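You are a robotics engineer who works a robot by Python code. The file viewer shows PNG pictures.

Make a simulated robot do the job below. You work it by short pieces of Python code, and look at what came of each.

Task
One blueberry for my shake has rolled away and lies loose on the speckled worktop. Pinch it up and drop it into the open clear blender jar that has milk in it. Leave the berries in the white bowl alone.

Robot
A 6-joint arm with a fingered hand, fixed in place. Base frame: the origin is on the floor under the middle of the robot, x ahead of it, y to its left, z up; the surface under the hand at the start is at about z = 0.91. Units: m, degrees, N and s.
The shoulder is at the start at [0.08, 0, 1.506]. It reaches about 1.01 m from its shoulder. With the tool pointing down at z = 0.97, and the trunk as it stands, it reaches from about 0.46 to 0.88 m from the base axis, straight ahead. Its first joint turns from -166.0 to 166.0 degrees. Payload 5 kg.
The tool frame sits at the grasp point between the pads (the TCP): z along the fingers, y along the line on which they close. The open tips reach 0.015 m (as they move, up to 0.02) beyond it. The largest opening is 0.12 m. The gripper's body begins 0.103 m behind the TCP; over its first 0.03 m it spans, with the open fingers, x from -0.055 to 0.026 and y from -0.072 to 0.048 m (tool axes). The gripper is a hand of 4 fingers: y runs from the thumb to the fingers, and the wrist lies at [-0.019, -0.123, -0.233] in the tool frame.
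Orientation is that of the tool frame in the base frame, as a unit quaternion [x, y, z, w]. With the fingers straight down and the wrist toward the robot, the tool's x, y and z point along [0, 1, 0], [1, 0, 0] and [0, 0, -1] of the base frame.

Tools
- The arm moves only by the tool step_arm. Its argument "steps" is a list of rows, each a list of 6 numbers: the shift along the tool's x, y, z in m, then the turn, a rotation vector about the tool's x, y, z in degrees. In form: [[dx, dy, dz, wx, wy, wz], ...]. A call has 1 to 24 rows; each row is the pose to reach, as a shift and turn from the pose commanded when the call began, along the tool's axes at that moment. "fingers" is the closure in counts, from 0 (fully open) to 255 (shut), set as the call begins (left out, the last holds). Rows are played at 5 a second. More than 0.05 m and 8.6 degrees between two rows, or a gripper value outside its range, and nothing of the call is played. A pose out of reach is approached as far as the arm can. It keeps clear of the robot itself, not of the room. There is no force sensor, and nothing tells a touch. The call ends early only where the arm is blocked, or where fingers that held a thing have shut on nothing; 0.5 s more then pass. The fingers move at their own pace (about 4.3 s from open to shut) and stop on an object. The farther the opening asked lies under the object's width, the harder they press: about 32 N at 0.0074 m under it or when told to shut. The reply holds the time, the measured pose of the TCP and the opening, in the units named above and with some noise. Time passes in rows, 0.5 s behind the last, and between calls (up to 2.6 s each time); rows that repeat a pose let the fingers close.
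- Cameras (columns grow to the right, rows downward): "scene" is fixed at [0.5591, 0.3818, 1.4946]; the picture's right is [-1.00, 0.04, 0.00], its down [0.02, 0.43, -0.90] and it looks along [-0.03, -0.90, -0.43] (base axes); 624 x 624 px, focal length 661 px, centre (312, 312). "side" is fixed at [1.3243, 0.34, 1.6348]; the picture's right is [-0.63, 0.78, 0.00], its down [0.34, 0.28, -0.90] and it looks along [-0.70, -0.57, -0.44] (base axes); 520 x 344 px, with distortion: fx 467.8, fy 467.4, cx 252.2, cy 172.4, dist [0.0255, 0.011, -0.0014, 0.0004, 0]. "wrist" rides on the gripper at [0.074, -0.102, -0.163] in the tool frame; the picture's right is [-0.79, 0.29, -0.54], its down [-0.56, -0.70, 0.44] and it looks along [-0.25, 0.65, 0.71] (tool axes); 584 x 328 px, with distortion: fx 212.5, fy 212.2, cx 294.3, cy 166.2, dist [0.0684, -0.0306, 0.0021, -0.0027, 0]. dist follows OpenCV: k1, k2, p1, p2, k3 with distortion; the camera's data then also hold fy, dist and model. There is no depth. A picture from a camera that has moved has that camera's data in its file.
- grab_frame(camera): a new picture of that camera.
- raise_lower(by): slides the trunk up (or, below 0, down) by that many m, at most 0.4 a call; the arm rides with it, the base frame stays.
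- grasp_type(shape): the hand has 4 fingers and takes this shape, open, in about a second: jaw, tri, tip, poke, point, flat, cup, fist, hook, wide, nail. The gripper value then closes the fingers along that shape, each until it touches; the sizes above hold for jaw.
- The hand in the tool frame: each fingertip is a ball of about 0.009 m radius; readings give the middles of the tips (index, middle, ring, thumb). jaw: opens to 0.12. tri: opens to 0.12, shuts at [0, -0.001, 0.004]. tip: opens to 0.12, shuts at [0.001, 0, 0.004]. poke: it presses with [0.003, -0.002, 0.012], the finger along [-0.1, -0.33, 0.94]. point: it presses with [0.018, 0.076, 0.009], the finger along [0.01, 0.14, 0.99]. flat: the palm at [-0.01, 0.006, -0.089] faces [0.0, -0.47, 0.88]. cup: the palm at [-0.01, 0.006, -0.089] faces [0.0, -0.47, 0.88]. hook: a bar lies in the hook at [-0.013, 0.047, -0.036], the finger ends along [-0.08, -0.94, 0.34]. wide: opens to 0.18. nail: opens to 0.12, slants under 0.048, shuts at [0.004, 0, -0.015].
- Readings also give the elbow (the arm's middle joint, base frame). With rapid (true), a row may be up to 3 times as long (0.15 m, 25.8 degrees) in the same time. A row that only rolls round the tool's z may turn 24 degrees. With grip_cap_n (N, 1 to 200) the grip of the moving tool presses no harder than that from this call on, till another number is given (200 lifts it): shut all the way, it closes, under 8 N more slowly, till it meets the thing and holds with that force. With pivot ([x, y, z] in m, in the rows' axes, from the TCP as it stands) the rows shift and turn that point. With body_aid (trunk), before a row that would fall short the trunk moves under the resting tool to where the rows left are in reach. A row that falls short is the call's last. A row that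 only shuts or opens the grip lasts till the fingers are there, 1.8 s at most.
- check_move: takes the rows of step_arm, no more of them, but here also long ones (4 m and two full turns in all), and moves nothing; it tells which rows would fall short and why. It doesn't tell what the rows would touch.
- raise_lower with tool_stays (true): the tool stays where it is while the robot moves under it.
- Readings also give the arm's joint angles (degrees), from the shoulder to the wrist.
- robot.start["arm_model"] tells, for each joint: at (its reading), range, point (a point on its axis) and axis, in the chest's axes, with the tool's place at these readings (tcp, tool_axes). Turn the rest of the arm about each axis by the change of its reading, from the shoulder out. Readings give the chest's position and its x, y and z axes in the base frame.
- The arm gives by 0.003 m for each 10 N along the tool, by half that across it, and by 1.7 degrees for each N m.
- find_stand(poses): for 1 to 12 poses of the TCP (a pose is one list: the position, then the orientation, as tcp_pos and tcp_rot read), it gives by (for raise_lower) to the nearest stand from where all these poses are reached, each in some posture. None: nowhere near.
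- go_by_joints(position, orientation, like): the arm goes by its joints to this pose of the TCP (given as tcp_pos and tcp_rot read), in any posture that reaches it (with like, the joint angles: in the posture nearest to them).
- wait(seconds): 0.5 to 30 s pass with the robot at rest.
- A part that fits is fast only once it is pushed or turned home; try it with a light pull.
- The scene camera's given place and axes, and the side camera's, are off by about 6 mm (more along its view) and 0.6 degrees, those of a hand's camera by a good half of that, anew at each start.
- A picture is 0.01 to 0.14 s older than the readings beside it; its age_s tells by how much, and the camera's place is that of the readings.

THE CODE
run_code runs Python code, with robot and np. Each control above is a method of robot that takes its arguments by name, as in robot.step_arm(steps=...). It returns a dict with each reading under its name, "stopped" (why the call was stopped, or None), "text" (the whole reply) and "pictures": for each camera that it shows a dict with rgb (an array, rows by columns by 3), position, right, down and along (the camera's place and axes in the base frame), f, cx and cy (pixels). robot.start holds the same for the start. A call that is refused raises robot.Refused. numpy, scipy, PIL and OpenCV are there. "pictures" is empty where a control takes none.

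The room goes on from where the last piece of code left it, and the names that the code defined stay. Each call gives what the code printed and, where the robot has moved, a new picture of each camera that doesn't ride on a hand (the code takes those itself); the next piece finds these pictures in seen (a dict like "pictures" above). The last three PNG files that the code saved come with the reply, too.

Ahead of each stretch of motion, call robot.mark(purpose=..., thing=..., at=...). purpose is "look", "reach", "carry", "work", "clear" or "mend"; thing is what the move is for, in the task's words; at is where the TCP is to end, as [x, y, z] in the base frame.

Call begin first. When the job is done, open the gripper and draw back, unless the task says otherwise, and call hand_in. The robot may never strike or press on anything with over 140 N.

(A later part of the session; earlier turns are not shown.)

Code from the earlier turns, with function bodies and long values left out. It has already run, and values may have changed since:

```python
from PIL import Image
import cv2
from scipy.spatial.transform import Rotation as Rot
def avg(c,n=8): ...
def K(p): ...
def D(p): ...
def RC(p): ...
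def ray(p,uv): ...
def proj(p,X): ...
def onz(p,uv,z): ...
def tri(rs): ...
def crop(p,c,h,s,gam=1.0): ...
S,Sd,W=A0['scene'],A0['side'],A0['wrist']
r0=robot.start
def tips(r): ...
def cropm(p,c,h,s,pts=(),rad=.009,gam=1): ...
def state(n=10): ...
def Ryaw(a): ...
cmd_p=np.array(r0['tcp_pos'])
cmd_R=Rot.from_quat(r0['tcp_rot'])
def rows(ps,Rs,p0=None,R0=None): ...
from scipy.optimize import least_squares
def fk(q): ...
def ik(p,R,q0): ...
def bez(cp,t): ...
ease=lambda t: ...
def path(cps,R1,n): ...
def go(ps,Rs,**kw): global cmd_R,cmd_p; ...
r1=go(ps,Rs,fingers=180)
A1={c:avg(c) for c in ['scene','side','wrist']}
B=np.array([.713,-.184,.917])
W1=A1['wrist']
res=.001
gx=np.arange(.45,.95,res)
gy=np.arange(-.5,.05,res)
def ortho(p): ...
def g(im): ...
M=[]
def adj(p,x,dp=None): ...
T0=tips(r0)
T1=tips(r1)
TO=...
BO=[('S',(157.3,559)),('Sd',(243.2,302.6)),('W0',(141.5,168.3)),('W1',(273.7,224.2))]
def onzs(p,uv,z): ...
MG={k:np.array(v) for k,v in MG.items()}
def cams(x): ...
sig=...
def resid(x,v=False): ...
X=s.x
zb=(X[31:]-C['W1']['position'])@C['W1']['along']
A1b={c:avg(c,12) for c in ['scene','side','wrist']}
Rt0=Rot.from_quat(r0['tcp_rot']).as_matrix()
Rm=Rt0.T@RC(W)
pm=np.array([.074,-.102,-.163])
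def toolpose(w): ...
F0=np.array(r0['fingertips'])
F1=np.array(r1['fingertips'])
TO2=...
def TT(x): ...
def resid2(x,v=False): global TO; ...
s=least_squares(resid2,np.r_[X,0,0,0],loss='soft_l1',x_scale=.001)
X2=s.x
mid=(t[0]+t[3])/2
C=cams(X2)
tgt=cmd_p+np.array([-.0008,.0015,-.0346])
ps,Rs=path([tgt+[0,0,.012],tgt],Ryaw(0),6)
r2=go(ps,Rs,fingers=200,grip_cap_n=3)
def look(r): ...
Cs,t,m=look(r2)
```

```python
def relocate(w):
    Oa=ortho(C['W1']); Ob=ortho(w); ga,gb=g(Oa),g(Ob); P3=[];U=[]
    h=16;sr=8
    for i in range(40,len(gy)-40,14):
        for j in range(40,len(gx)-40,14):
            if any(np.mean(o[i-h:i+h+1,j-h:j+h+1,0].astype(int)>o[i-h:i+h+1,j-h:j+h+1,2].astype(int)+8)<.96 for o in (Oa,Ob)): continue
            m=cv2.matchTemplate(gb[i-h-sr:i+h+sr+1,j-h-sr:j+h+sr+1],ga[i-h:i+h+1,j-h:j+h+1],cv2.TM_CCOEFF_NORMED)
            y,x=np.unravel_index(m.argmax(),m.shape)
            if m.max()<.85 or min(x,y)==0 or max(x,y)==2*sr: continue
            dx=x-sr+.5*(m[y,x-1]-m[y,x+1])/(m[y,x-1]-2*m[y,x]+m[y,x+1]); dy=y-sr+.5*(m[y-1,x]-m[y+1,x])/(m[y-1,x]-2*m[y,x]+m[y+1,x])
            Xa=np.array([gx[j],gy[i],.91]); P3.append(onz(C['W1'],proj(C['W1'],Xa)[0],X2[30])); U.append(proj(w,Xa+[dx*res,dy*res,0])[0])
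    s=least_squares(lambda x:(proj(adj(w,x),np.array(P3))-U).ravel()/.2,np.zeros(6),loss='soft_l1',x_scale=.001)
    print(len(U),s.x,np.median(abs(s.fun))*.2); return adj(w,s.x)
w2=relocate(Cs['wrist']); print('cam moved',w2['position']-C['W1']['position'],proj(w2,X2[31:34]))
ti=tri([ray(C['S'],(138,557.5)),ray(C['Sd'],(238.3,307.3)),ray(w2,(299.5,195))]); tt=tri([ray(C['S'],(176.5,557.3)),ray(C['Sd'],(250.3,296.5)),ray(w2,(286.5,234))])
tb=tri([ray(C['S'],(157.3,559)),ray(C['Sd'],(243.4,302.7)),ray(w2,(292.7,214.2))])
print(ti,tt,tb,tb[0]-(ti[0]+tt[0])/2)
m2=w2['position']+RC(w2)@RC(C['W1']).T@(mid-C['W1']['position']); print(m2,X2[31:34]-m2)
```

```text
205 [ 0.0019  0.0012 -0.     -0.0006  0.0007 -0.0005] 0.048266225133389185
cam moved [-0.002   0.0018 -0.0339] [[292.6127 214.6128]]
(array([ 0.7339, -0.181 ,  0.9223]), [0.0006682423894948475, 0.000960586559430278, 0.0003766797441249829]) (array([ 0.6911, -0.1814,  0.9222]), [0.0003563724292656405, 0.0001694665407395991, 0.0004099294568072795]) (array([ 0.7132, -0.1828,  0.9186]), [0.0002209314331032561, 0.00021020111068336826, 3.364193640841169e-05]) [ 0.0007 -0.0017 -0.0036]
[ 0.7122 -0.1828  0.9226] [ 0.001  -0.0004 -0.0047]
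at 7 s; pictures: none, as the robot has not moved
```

```python
tgt=cmd_p+np.array([.0007,-.001,-.0008])
robot.mark(purpose='reach',thing='loose blueberry',at=tgt.tolist())
r3=go([tgt]*4,[Ryaw(0)]*4,fingers=255,grip_cap_n=3)
Cs,t,m=look(r3)
```

```text
None
clock: 8.5
tcp_pos: [0.7146, -0.1827, 0.9273]
tcp_rot: [0.708, 0.707, 0.003, 0.001]
finger_gap: 0.0
shape: tip
fingertips: [[0.0025, 0.0142, 0.0065], [-0.0116, -0.0039, -0.0563], [-0.0329, -0.009, -0.0664], [-0.0002, -0.0125, 0.0038]]
joint angles: [21.9, 23.8, 0.0, 74.7, 14.8, -63.7, -24.3]
elbow: [0.2644, -0.0733, 1.15]
joints allow a turn about the tool's z of: [110.0, -60.0]
trunk travel left (down, up): [-0.785, 0.055]
chest position: [0.009, -0.0006, 1.5074]
chest axes: [[1.0, 0.0001, -0.0061], [-0.0001, 1.0, 0.0003], [0.0061, -0.0003, 1.0]]
tcp [ 0.7152 -0.1836  0.9281] tips [ 0.7295 -0.1806  0.9219] [ 0.7028 -0.1833  0.9243] mid [ 0.7161 -0.1819  0.9231]
at 8 s; pictures: scene, side, a.png
```

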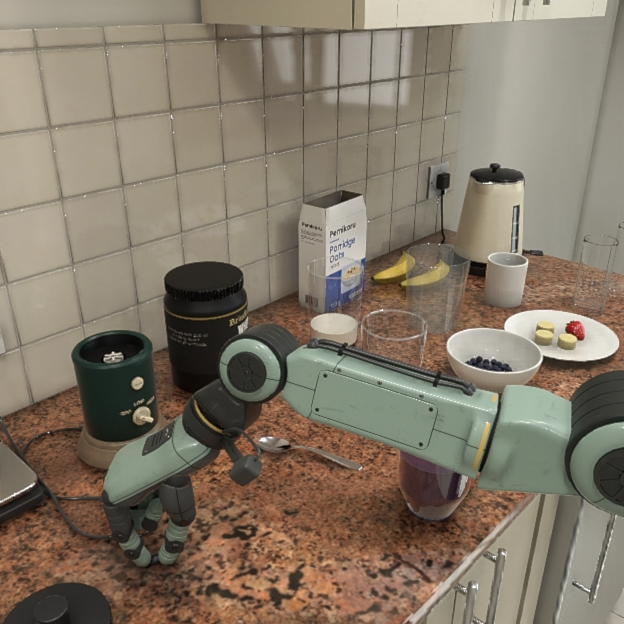

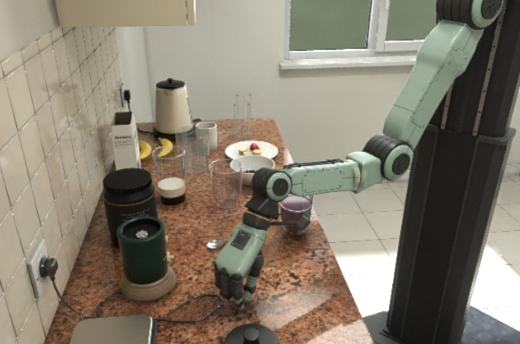

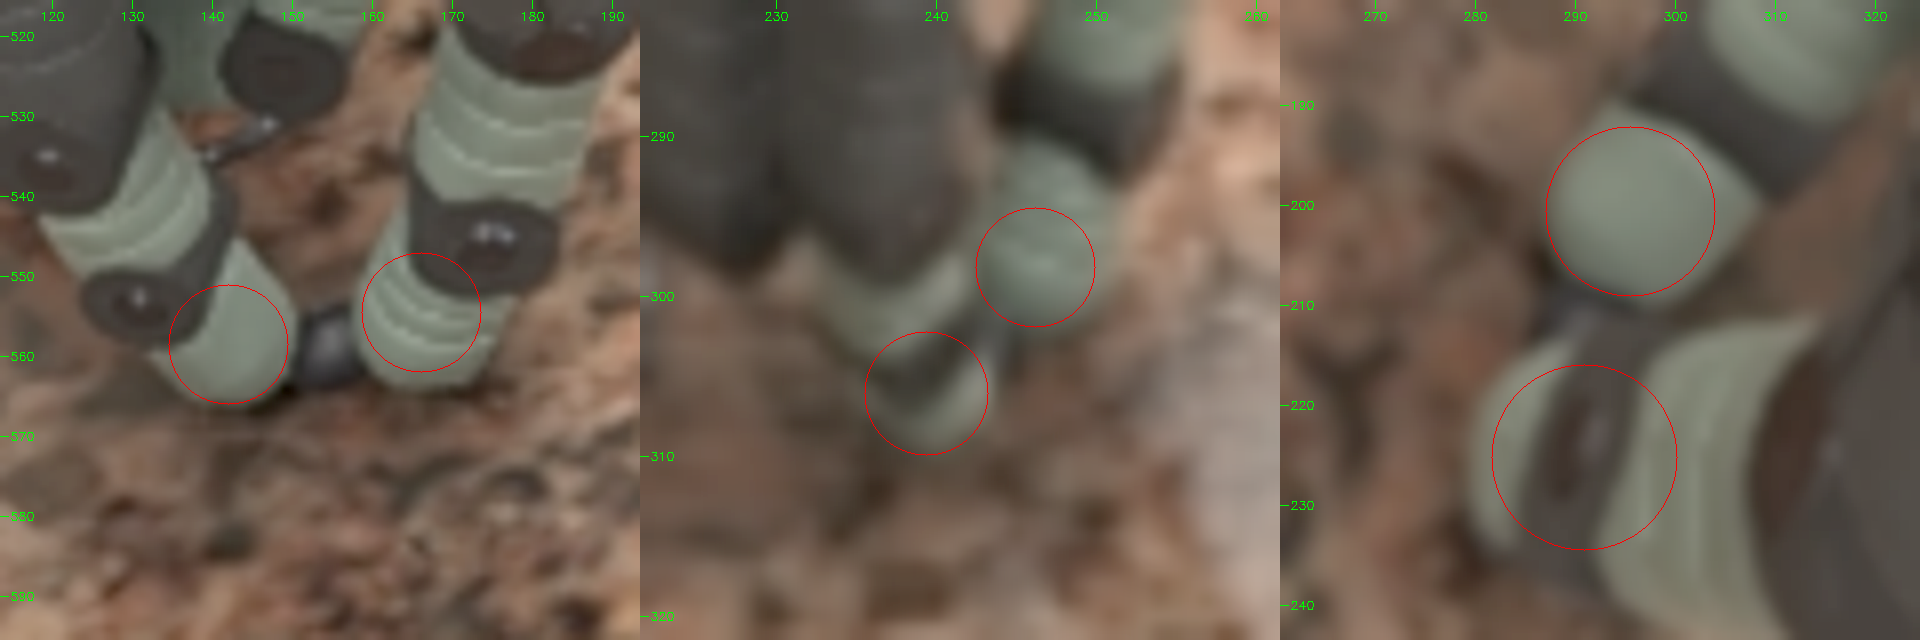

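```python
robot.mark(purpose='carry',thing='loose blueberry',at=[.482,-.665,1.09])
ps=[cmd_p+[0,0,z] for z in [.004,.011,.019,.027,.035,.043]]
r4=go(ps,[Ryaw(0)]*len(ps))
Cs,t,m=look(r4)
```

```text
None
clock: 10.8
tcp_pos: [0.7123, -0.1841, 0.9669]
tcp_rot: [0.707, 0.707, 0.0, 0.0]
finger_gap: 0.0046
shape: tip
fingertips: [[0.0023, 0.013, 0.0062], [-0.0121, -0.0048, -0.0616], [-0.0334, -0.0073, -0.0718], [0.0002, -0.013, 0.0033]]
joint angles: [22.0, 24.3, 0.0, 80.9, 14.0, -70.5, -22.5]
elbow: [0.2701, -0.0768, 1.1504]
joints allow a turn about the tool's z of: [120.0, -70.0]
trunk travel left (down, up): [-0.785, 0.055]
chest position: [0.0092, -0.0012, 1.5071]
chest axes: [[1.0, 0.0, -0.0067], [0.0, 1.0, 0.0006], [0.0067, -0.0006, 1.0]]
tcp [ 0.7138 -0.1844  0.9675] tips [ 0.7268 -0.1815  0.9615] [ 0.7008 -0.1836  0.9643] mid [ 0.7138 -0.1826  0.9629]
at 11 s; pictures: scene, side, a.png
```

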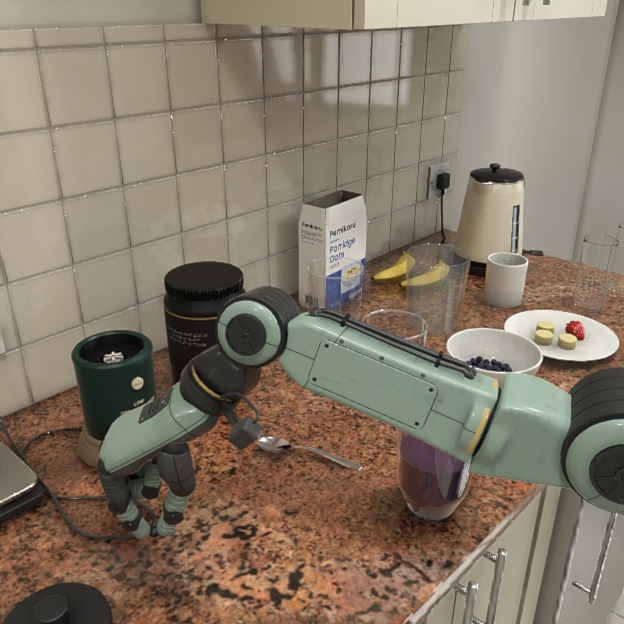

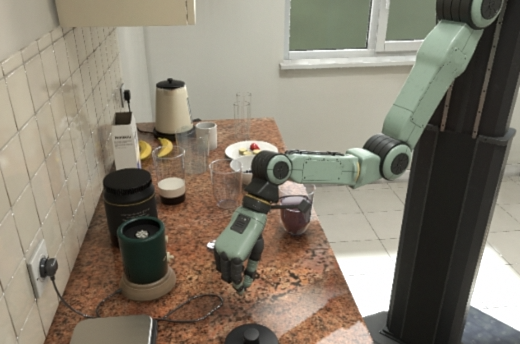

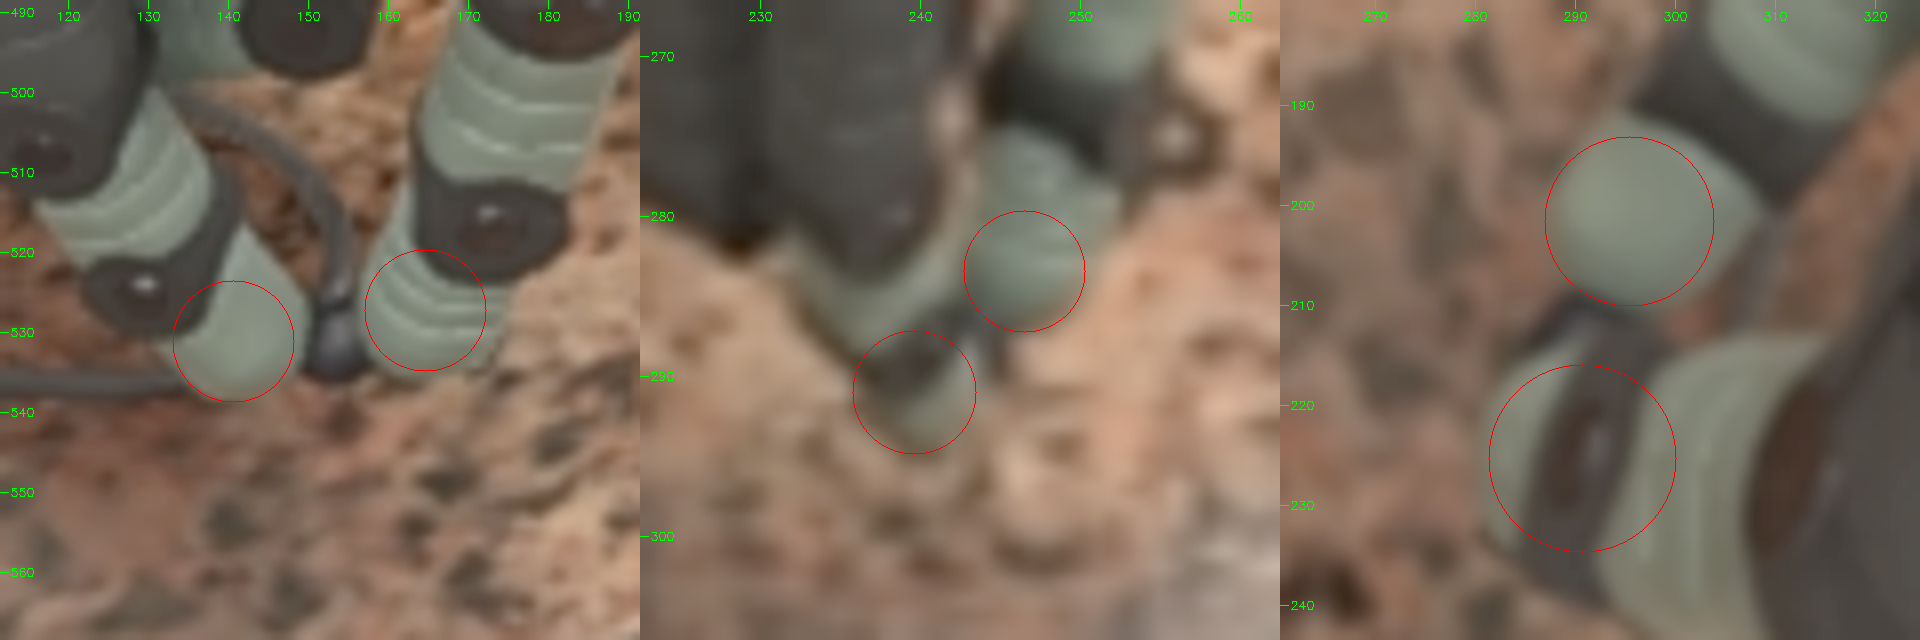

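```python
rim=tri([ray(C['S'],(335,267)),ray(C['Sd'],(168.5,151.8))])[0]; print('rim',rim,'radius',27.5*((rim-C['S']['position'])@C['S']['along'])/660.6)
J=np.array([rim[0],rim[1],rim[2]+.018])
ps,Rs=path([[.713,-.184,1.13],[.60,-.40,1.14],[J[0],J[1],1.175],J],Ryaw(-45),24)
q=np.array(r4['joint angles']); prev=cmd_p
for p,R in zip(ps,Rs):
    q,c=ik(p,R,q); f=fk(q)[2]
    print(p,round(np.linalg.norm(p-prev),3),'jar',round(np.linalg.norm((p-J)[:2]),3),'whey',round(np.hypot(p[0]-.694,p[1]+.58),3),'base',round(np.hypot(p[0]-.798,p[1]+.404),3),'elbow',f[3],'wrist z',f[5][2].round(3)); prev=p
print(robot.check_move(steps=rows(ps,Rs))['text'])
```

```text
rim [ 0.483  -0.6658  1.0749] radius 0.04657239388309851
[ 0.7129 -0.1845  0.9709] 0.003 jar 0.533 whey 0.396 base 0.235 elbow [ 0.2757 -0.0776  1.1546] wrist z 1.204
[ 0.7126 -0.185   0.98  ] 0.009 jar 0.533 whey 0.395 base 0.235 elbow [ 0.2764 -0.0776  1.155 ] wrist z 1.213
[ 0.7117 -0.1868  0.9939] 0.014 jar 0.531 whey 0.394 base 0.234 elbow [ 0.2775 -0.078   1.1557] wrist z 1.227
[ 0.7094 -0.1912  1.011 ] 0.018 jar 0.526 whey 0.389 base 0.231 elbow [ 0.2789 -0.0796  1.1568] wrist z 1.244
[ 0.705  -0.1996  1.0299] 0.021 jar 0.516 whey 0.381 base 0.225 elbow [ 0.2803 -0.0828  1.1584] wrist z 1.263
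[ 0.6981 -0.2133  1.0493] 0.025 jar 0.501 whey 0.367 base 0.215 elbow [ 0.2814 -0.0883  1.1604] wrist z 1.282
[ 0.6881 -0.2329  1.0681] 0.029 jar 0.479 whey 0.347 base 0.203 elbow [ 0.2818 -0.0965  1.1629] wrist z 1.301
[ 0.675  -0.259   1.0855] 0.034 jar 0.45 whey 0.322 base 0.19 elbow [ 0.2813 -0.1078  1.166 ] wrist z 1.318
[ 0.659  -0.2913  1.1009] 0.039 jar 0.414 whey 0.291 base 0.179 elbow [ 0.2796 -0.1223  1.17  ] wrist z 1.334
[ 0.6405 -0.3291  1.1139] 0.044 jar 0.372 whey 0.257 base 0.174 elbow [ 0.2767 -0.1398  1.1752] wrist z 1.347
[ 0.6201 -0.3711  1.1245] 0.048 jar 0.325 whey 0.222 base 0.181 elbow [ 0.2725 -0.1598  1.1819] wrist z 1.357
[ 0.5987 -0.4156  1.1325] 0.05 jar 0.276 whey 0.19 base 0.2 elbow [ 0.2673 -0.1815  1.1904] wrist z 1.365
[ 0.5773 -0.4607  1.138 ] 0.05 jar 0.226 whey 0.167 base 0.228 elbow [ 0.2612 -0.2036  1.2007] wrist z 1.371
[ 0.5568 -0.5043  1.1409] 0.048 jar 0.178 whey 0.157 base 0.261 elbow [ 0.2548 -0.2251  1.2123] wrist z 1.374
[ 0.538  -0.5446  1.1413] 0.044 jar 0.133 whey 0.16 base 0.296 elbow [ 0.2485 -0.2447  1.2247] wrist z 1.374
[ 0.5218 -0.5799  1.1393] 0.039 jar 0.094 whey 0.172 base 0.327 elbow [ 0.2429 -0.2616  1.237 ] wrist z 1.372
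[ 0.5085 -0.6091  1.1351] 0.032 jar 0.062 whey 0.188 base 0.355 elbow [ 0.2382 -0.2751  1.248 ] wrist z 1.368
[ 0.4983 -0.6316  1.129 ] 0.025 jar 0.037 whey 0.202 base 0.376 elbow [ 0.2347 -0.285   1.2567] wrist z 1.362
[ 0.4911 -0.6475  1.1216] 0.019 jar 0.02 whey 0.214 base 0.392 elbow [ 0.2323 -0.2913  1.2626] wrist z 1.355
[ 0.4866 -0.6575  1.1136] 0.014 jar 0.009 whey 0.221 base 0.402 elbow [ 0.2308 -0.2944  1.2655] wrist z 1.346
[ 0.4842 -0.6629  1.1057] 0.01 jar 0.003 whey 0.226 base 0.407 elbow [ 0.2301 -0.2951  1.2659] wrist z 1.339
[ 0.4832 -0.6652  1.0991] 0.007 jar 0.001 whey 0.227 base 0.409 elbow [ 0.2298 -0.2944  1.2649] wrist z 1.332
[ 0.483  -0.6657  1.0945] 0.005 jar 0.0 whey 0.228 base 0.41 elbow [ 0.2298 -0.2934  1.2637] wrist z 1.327
[ 0.483  -0.6658  1.0929] 0.002 jar 0.0 whey 0.228 base 0.41 elbow [ 0.2298 -0.293   1.2631] wrist z 1.326
every row is in reach
fingertips at the last pose, as now bent (base frame): [[0.492, -0.672, 1.087], [0.47, -0.67, 1.155], [0.453, -0.683, 1.165], [0.472, -0.655, 1.09]]
at 11 s; pictures: scene, side
```

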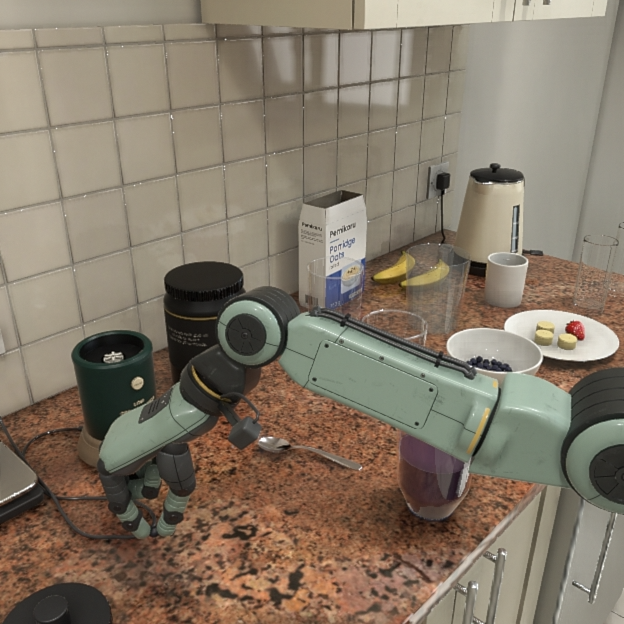

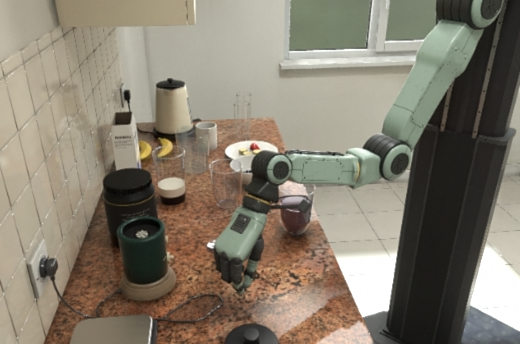

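```python
ease=lambda t:.85*t*t*(3-2*t)+.15*t
J=np.array([.483,-.667,1.092])
ps,Rs=path([[.713,-.184,1.13],[.60,-.40,1.135],[J[0],J[1],1.16],J],Ryaw(-45),24)
robot.mark(purpose='carry',thing='loose blueberry',at=J.tolist())
r5=go(ps,Rs)
Cs,t,m=look(r5)
Image.fromarray(np.hstack([crop(Cs['scene'],(334,296),72,6),crop(Cs['side'],(171,170),36,12)])).save('b.png')
Image.fromarray(Cs['wrist']['rgb']).resize((1752,984),Image.LANCZOS).save('wrist.png')
```

```text
stopped in row 7: the held thing left the tool; the commanded pose is now the measured one
clock: 12.5
tcp_pos: [0.6889, -0.2298, 1.0637]
tcp_rot: [0.761, 0.649, 0.001, 0.0]
finger_gap: 0.0
shape: tip
fingertips: [[0.0031, 0.0044, 0.0051], [-0.0117, -0.0046, -0.0576], [-0.0336, -0.0076, -0.0681], [-0.0003, -0.0102, 0.0038]]
joint angles: [25.6, 26.4, 0.0, 94.1, 10.0, -84.3, -14.3]
elbow: [0.2728, -0.0911, 1.1575]
joints allow a turn about the tool's z of: [140.0, -100.0]
trunk travel left (down, up): [-0.785, 0.055]
chest position: [0.0091, -0.0019, 1.507]
chest axes: [[1.0, 0.0, -0.0059], [0.0, 1.0, 0.0015], [0.0059, -0.0015, 1.0]]
stopped in row 7: the held thing left the tool; the commanded pose is now the measured one
tcp [ 0.6908 -0.2303  1.0634] tips [ 0.6956 -0.2274  1.0585] [ 0.6807 -0.2285  1.0598] mid [ 0.6882 -0.2279  1.0591]
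at 14 s; pictures: scene, side, a.png, b.png, wrist.png
```

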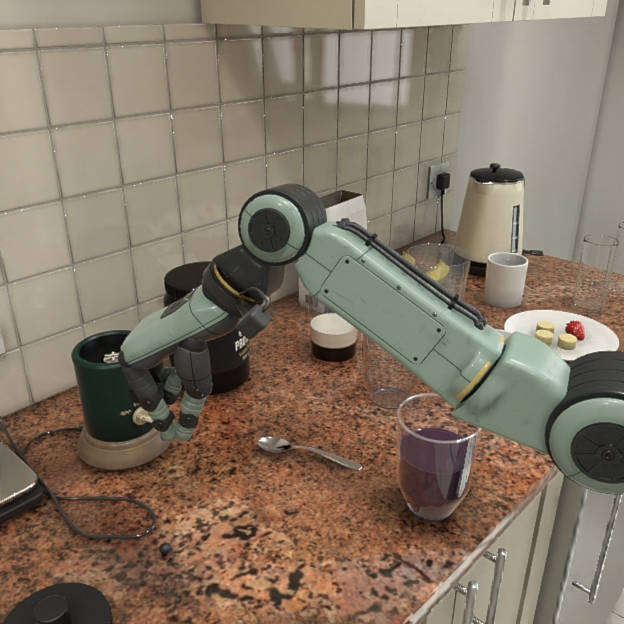

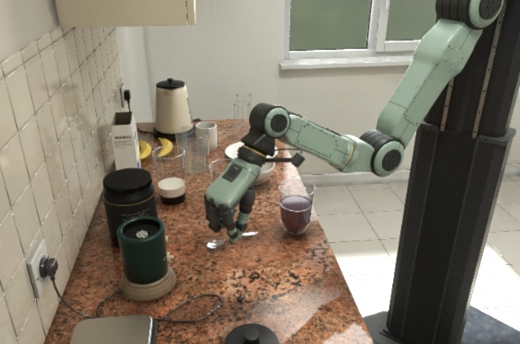

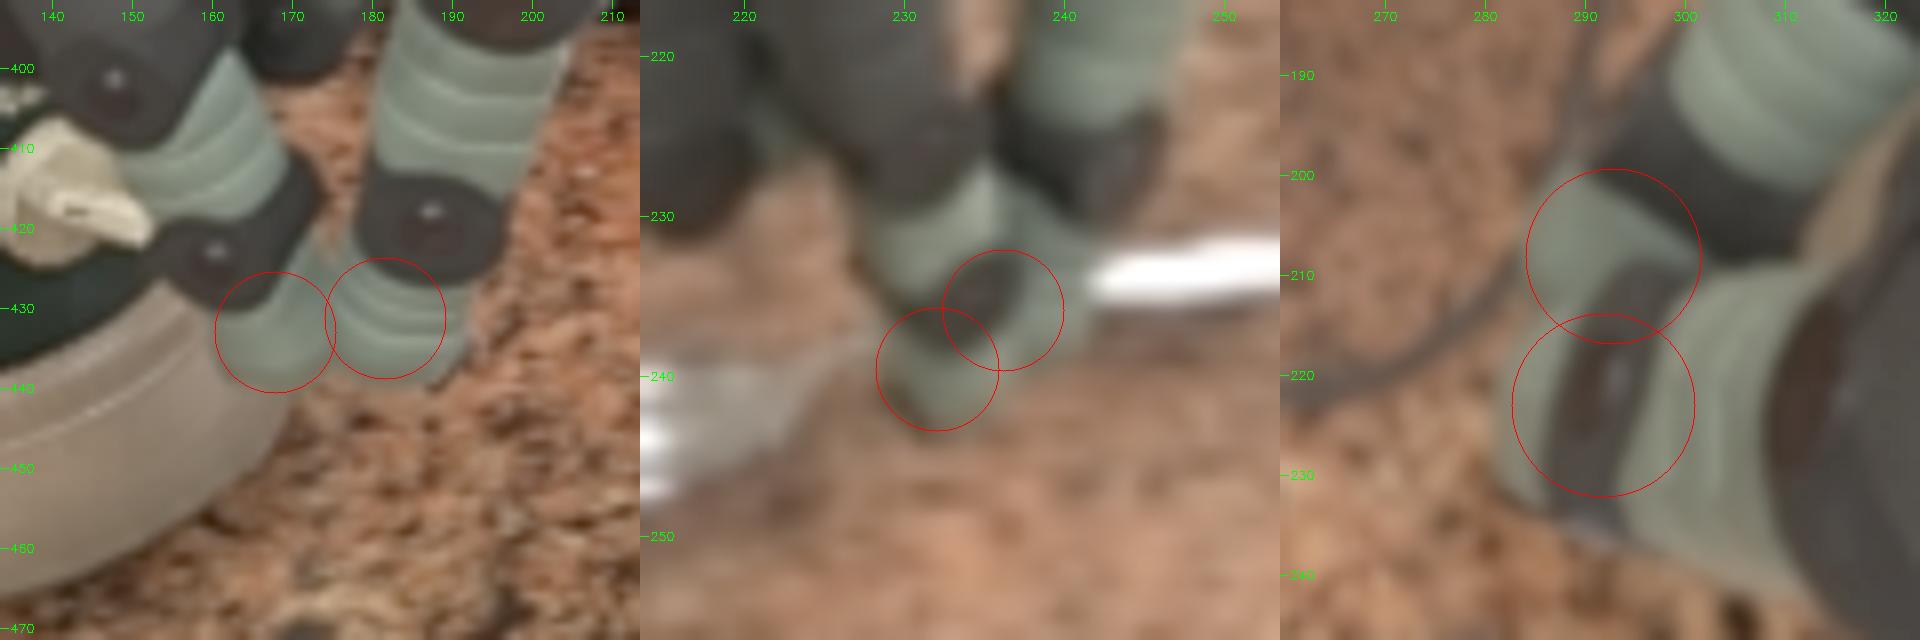

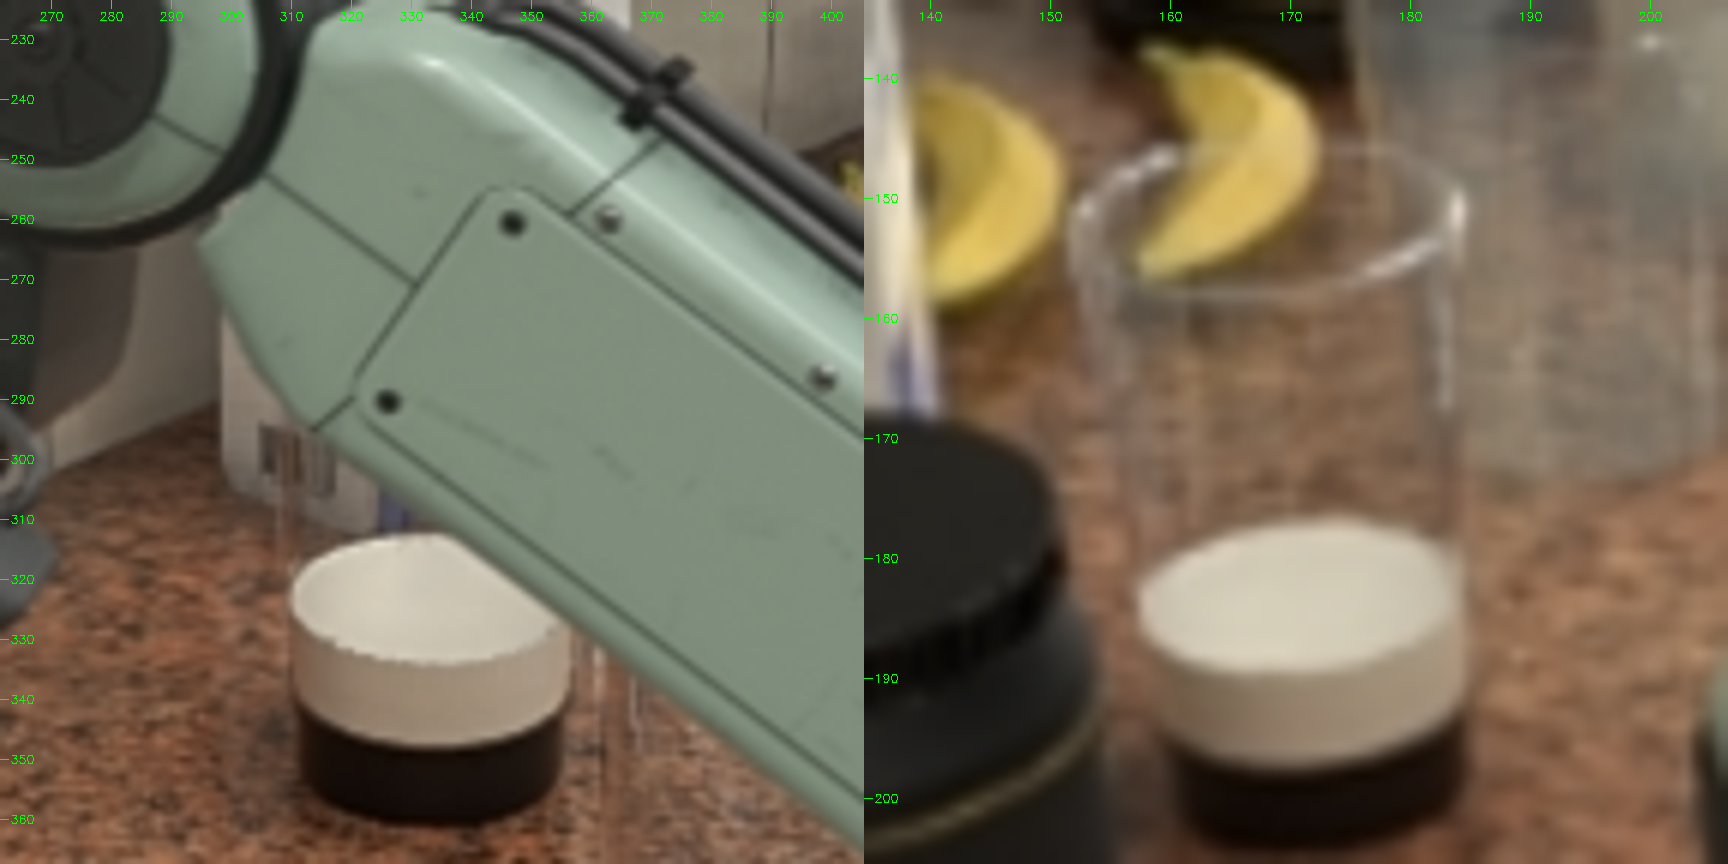

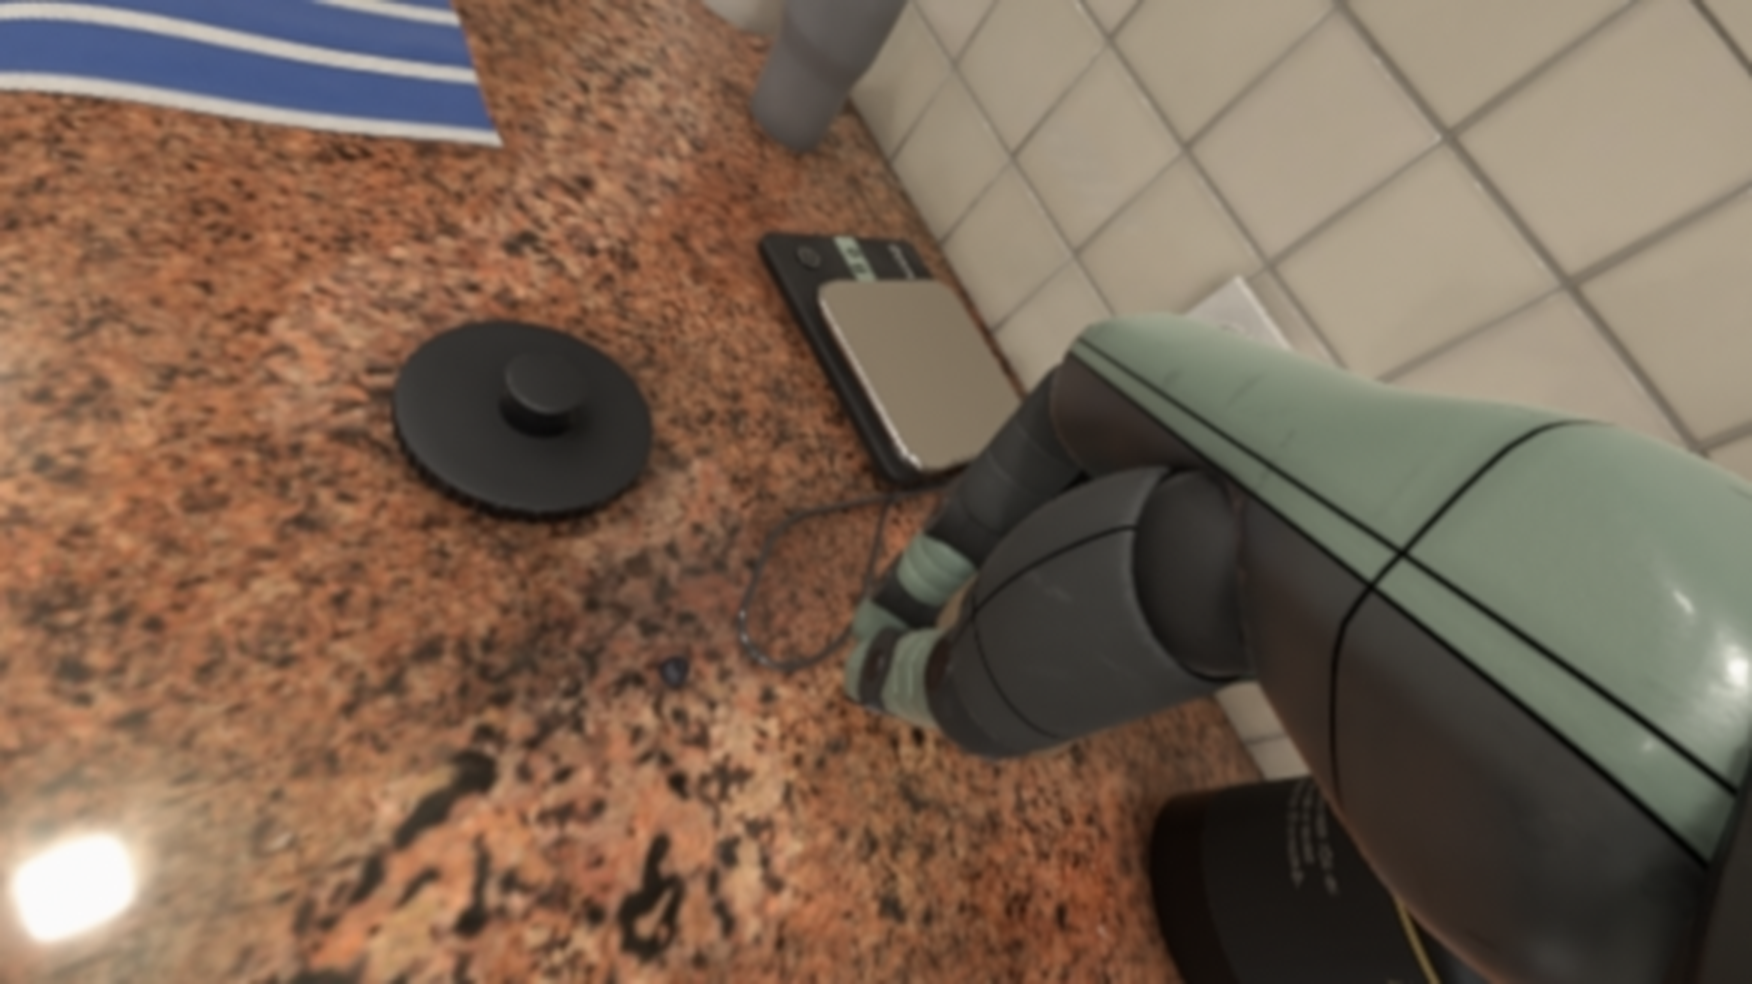

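```python
cmd_p=np.array(r5['tcp_pos']); cmd_R=Rot.from_quat(r5['tcp_rot'])
A={c:avg(c) for c in ['scene','side','wrist']}
w5=relocate(adj(A['wrist'],X2[12:18],X2[24:30]))
b=onz(C['S'],(165,549),X2[33]); print(b,proj(C['Sd'],b),proj(w5,b))
Image.fromarray(np.hstack([crop(A['scene'],(165,549),15,20,.7),crop(A['side'],proj(C['Sd'],b)[0],15,20,.7),crop(A['wrist'],proj(w5,b)[0],15,20,.7)])).save('a.png')
# hand pose from its camera, located on the speckles
p1,R1=toolpose(W1); d=X2[24:30]; p1=W1['position']+d[:3]+Rot.from_rotvec(d[3:]).apply(p1-W1['position']); R1=Rot.from_rotvec(d[3:])*R1
def truepose(w):
    Q=RC(w)@RC(C['W1']).T; return w['position']+Q@(p1-C['W1']['position']),Rot.from_matrix(Q)*R1
print(truepose(w5)[0],truepose(w5)[1].as_quat())
print(robot.check_move(steps=[[0]*6])['text'])
```

```text
196 [-0.0004  0.0011 -0.      0.0013  0.0001 -0.0016] 0.03679635268935044
[ 0.7071 -0.1979  0.9179] [[240.0565 298.6704]] [[222.9591 222.864 ]]
[ 0.69   -0.2299  1.0631] [0.7595 0.6505 0.     0.0014]
every row is in reach
fingertips at the last pose, as now bent (base frame): [[0.697, -0.226, 1.056], [0.684, -0.24, 1.117], [0.676, -0.26, 1.129], [0.68, -0.228, 1.058]]
at 15 s; pictures: scene, side, a.png
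```

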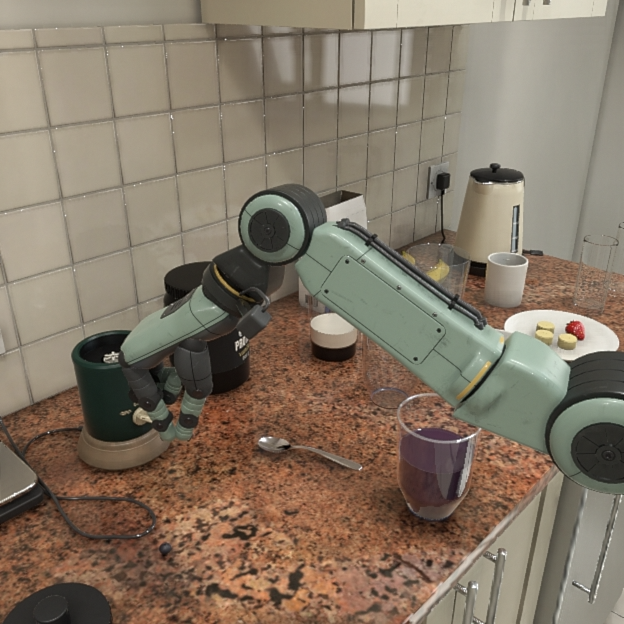

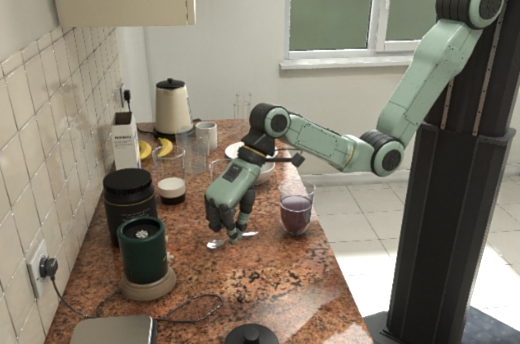

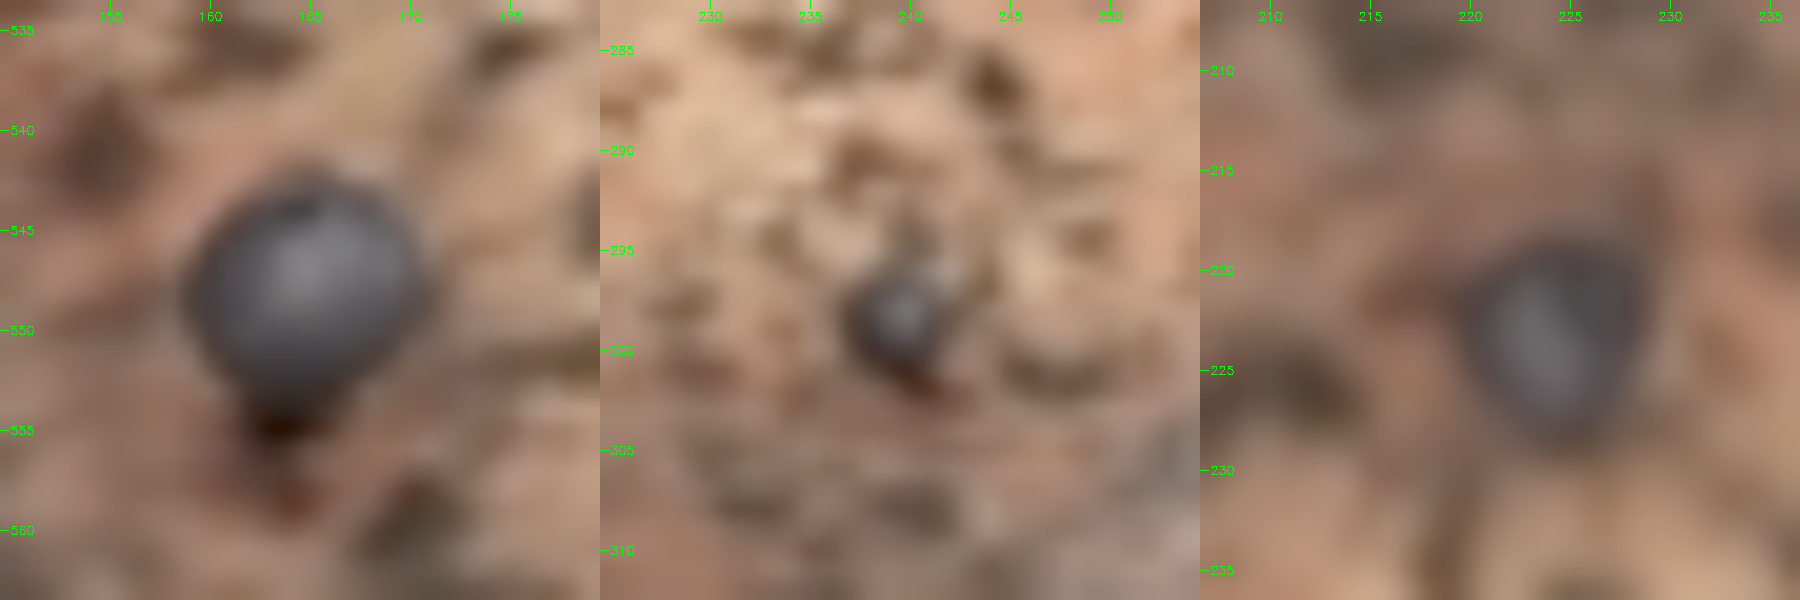

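```python
B2,e=tri([ray(C['S'],(164.8,548)),ray(C['Sd'],(239.6,298.4)),ray(w5,(224,223.6))]); print(B2,e)
robot.mark(purpose='mend',thing='loose blueberry',at=[float(B2[0]),float(B2[1]),.915])
r=robot.grasp_type(shape='nail'); print(r['text'])
ps,Rs=path([[B2[0],B2[1]-.003,1.02],[B2[0],B2[1]-.003,.95]],Ryaw(0),13)
r6=go(ps,Rs,fingers=202,grip_cap_n=200)
Cs,t,m=look(r6)
Image.fromarray(np.hstack([crop(Cs['scene'],(160,520),60,8,.8),crop(Cs['side'],(240,285),30,16,.8)])).save('b.png')
```

```text
[ 0.7071 -0.1994  0.9178] [0.0005056461613877764, 0.0001786369396024619, 0.0004227485876273777]
clock: 16.1
tcp_pos: [0.6896, -0.2296, 1.0617]
tcp_rot: [0.76, 0.65, -0.002, 0.002]
finger_gap: 0.1184
shape: nail
fingertips: [[0.0013, 0.0694, 0.0022], [-0.012, -0.0043, -0.0564], [-0.0332, -0.0089, -0.0665], [-0.0003, -0.0676, 0.003]]
joint angles: [25.5, 26.4, 0.0, 94.2, 9.9, -84.4, -14.4]
elbow: [0.2728, -0.0911, 1.1575]
trunk travel left (down, up): [-0.785, 0.055]
chest position: [0.0095, -0.0018, 1.5066]
chest axes: [[1.0, 0.0, -0.0066], [0.0, 1.0, 0.0006], [0.0066, -0.0006, 1.0]]
None
clock: 19.1
tcp_pos: [0.7072, -0.2013, 0.9474]
tcp_rot: [0.708, 0.706, -0.002, 0.001]
finger_gap: 0.0256
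shape: nail
fingertips: [[0.004, 0.0212, -0.015], [-0.012, -0.0043, -0.0564], [-0.0328, -0.0082, -0.0659], [0.0036, -0.0229, -0.0164]]
joint angles: [23.8, 24.4, 0.0, 77.6, 15.1, -67.8, -25.2]
elbow: [0.2623, -0.0816, 1.1534]
joints allow a turn about the tool's z of: [120.0, -60.0]
trunk travel left (down, up): [-0.785, 0.055]
chest position: [0.0096, -0.0019, 1.5066]
chest axes: [[1.0, 0.0, -0.0067], [0.0, 1.0, 0.0007], [0.0067, -0.0007, 1.0]]
tcp [ 0.7088 -0.2026  0.9485] tips [ 0.73   -0.1981  0.9636] [ 0.6859 -0.1984  0.965 ] mid [ 0.7079 -0.1983  0.9643]
at 19 s; pictures: scene, side, a.png, b.png
```

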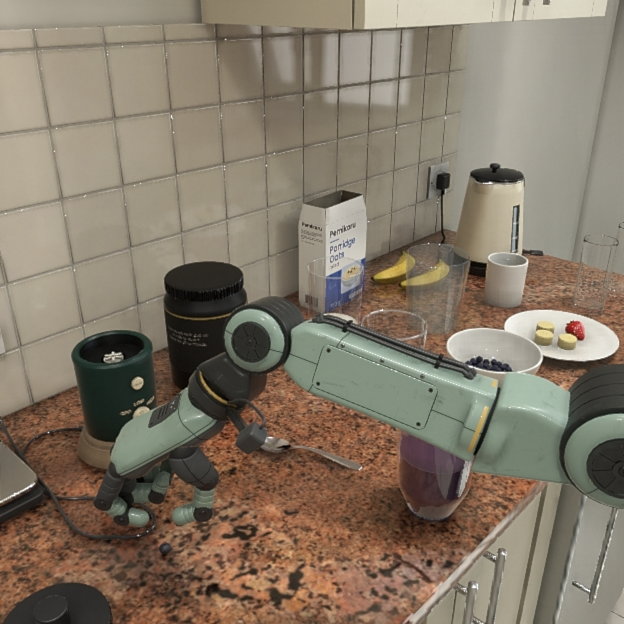

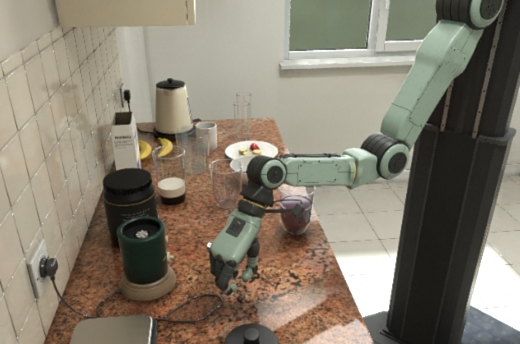

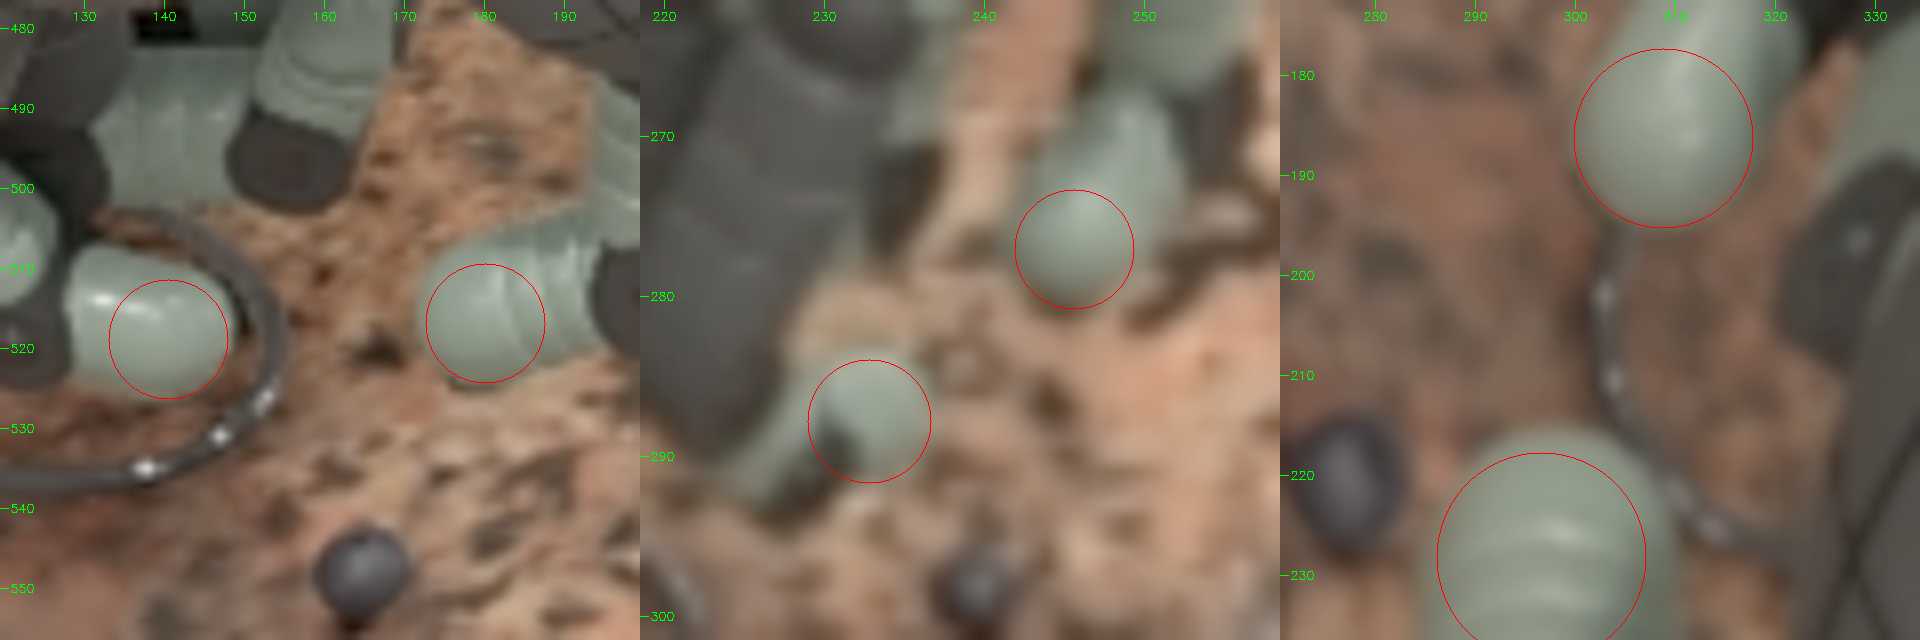

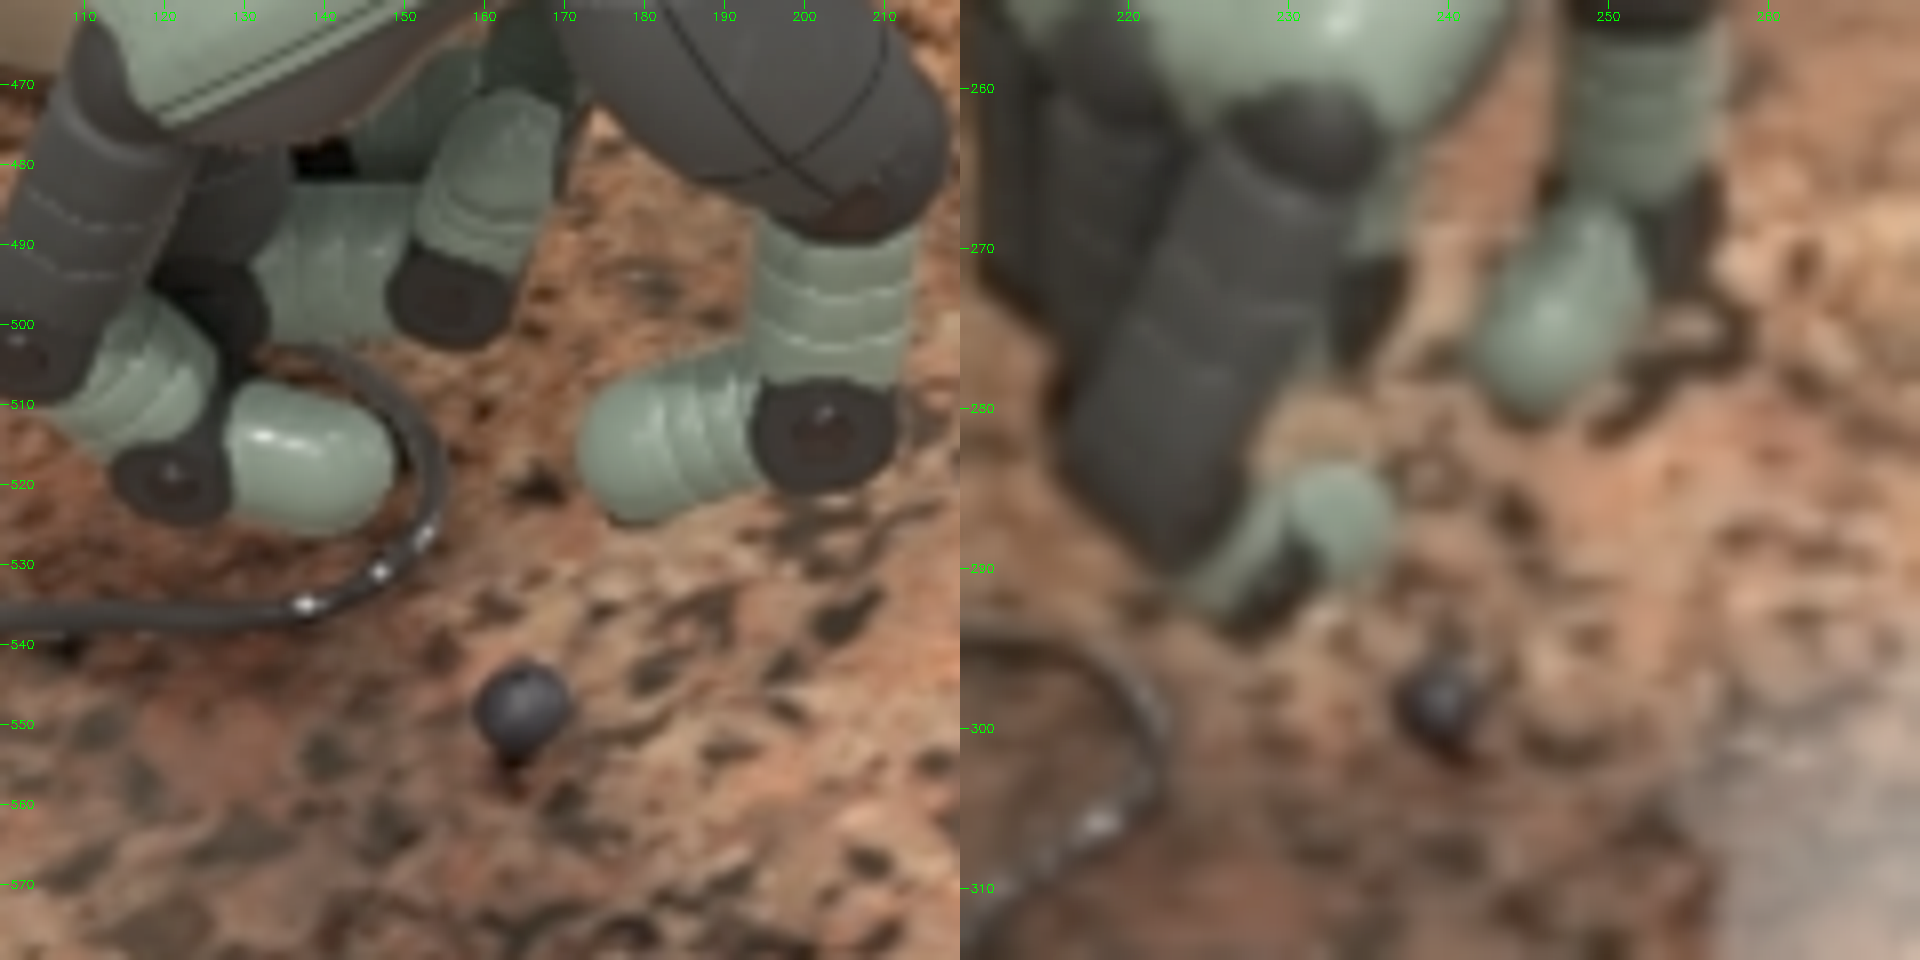

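```python
w6=relocate(Cs['wrist']); p6,R6=truepose(w6); t6=p6+R6.apply(np.array(r6['fingertips'])); m6=(t6[0]+t6[3])/2
print(p6,R6.as_quat(),t6[[0,3]],proj(w6,B2))
tb=tri([ray(C['S'],(164.8,548)),ray(C['Sd'],(239.6,298.4)),ray(w6,(277.2,220.8))])
ti=tri([ray(C['S'],(140.3,517.8)),ray(C['Sd'],(233,287)),ray(w6,(308.8,186.5))]); tt=tri([ray(C['S'],(180,516.3)),ray(C['Sd'],(245.5,276.6)),ray(w6,(297,226.5))])
print(tb,ti,tt); print(tb[0]-m6,tb[0]-(ti[0]+tt[0])/2)
print('cord',[onz(C['S'],u,.915) for u in [(147,531),(138,535),(120,536.5),(105,537)]])
```

```text
200 [ 0.0007  0.0004 -0.0007  0.0013  0.0006 -0.0014] 0.045993856374593634
[ 0.7085 -0.2027  0.9495] [ 0.7076  0.7066 -0.0004  0.0011] [[ 0.7297 -0.1987  0.9645]
 [ 0.6856 -0.1991  0.9659]] [[277.0904 220.6437]]
(array([ 0.7072, -0.1994,  0.9179]), [0.0003729613352775182, 0.00020514884830214134, 0.0003143606705508039]) (array([ 0.7295, -0.1983,  0.9652]), [0.0006484893521258674, 0.0003076382430720379, 0.00048570799833691047]) (array([ 0.6863, -0.1984,  0.9665]), [0.0005325113073145411, 0.00018830422199815757, 0.0004056971339787848])
[-0.0005 -0.0005 -0.0472] [-0.0007 -0.001  -0.0479]
cord [array([ 0.7339, -0.2299,  0.915 ]), array([ 0.7433, -0.2238,  0.915 ]), array([ 0.7641, -0.222 ,  0.915 ]), array([ 0.7816, -0.2218,  0.915 ])]
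at 19 s; pictures: none, as the robot has not moved
```

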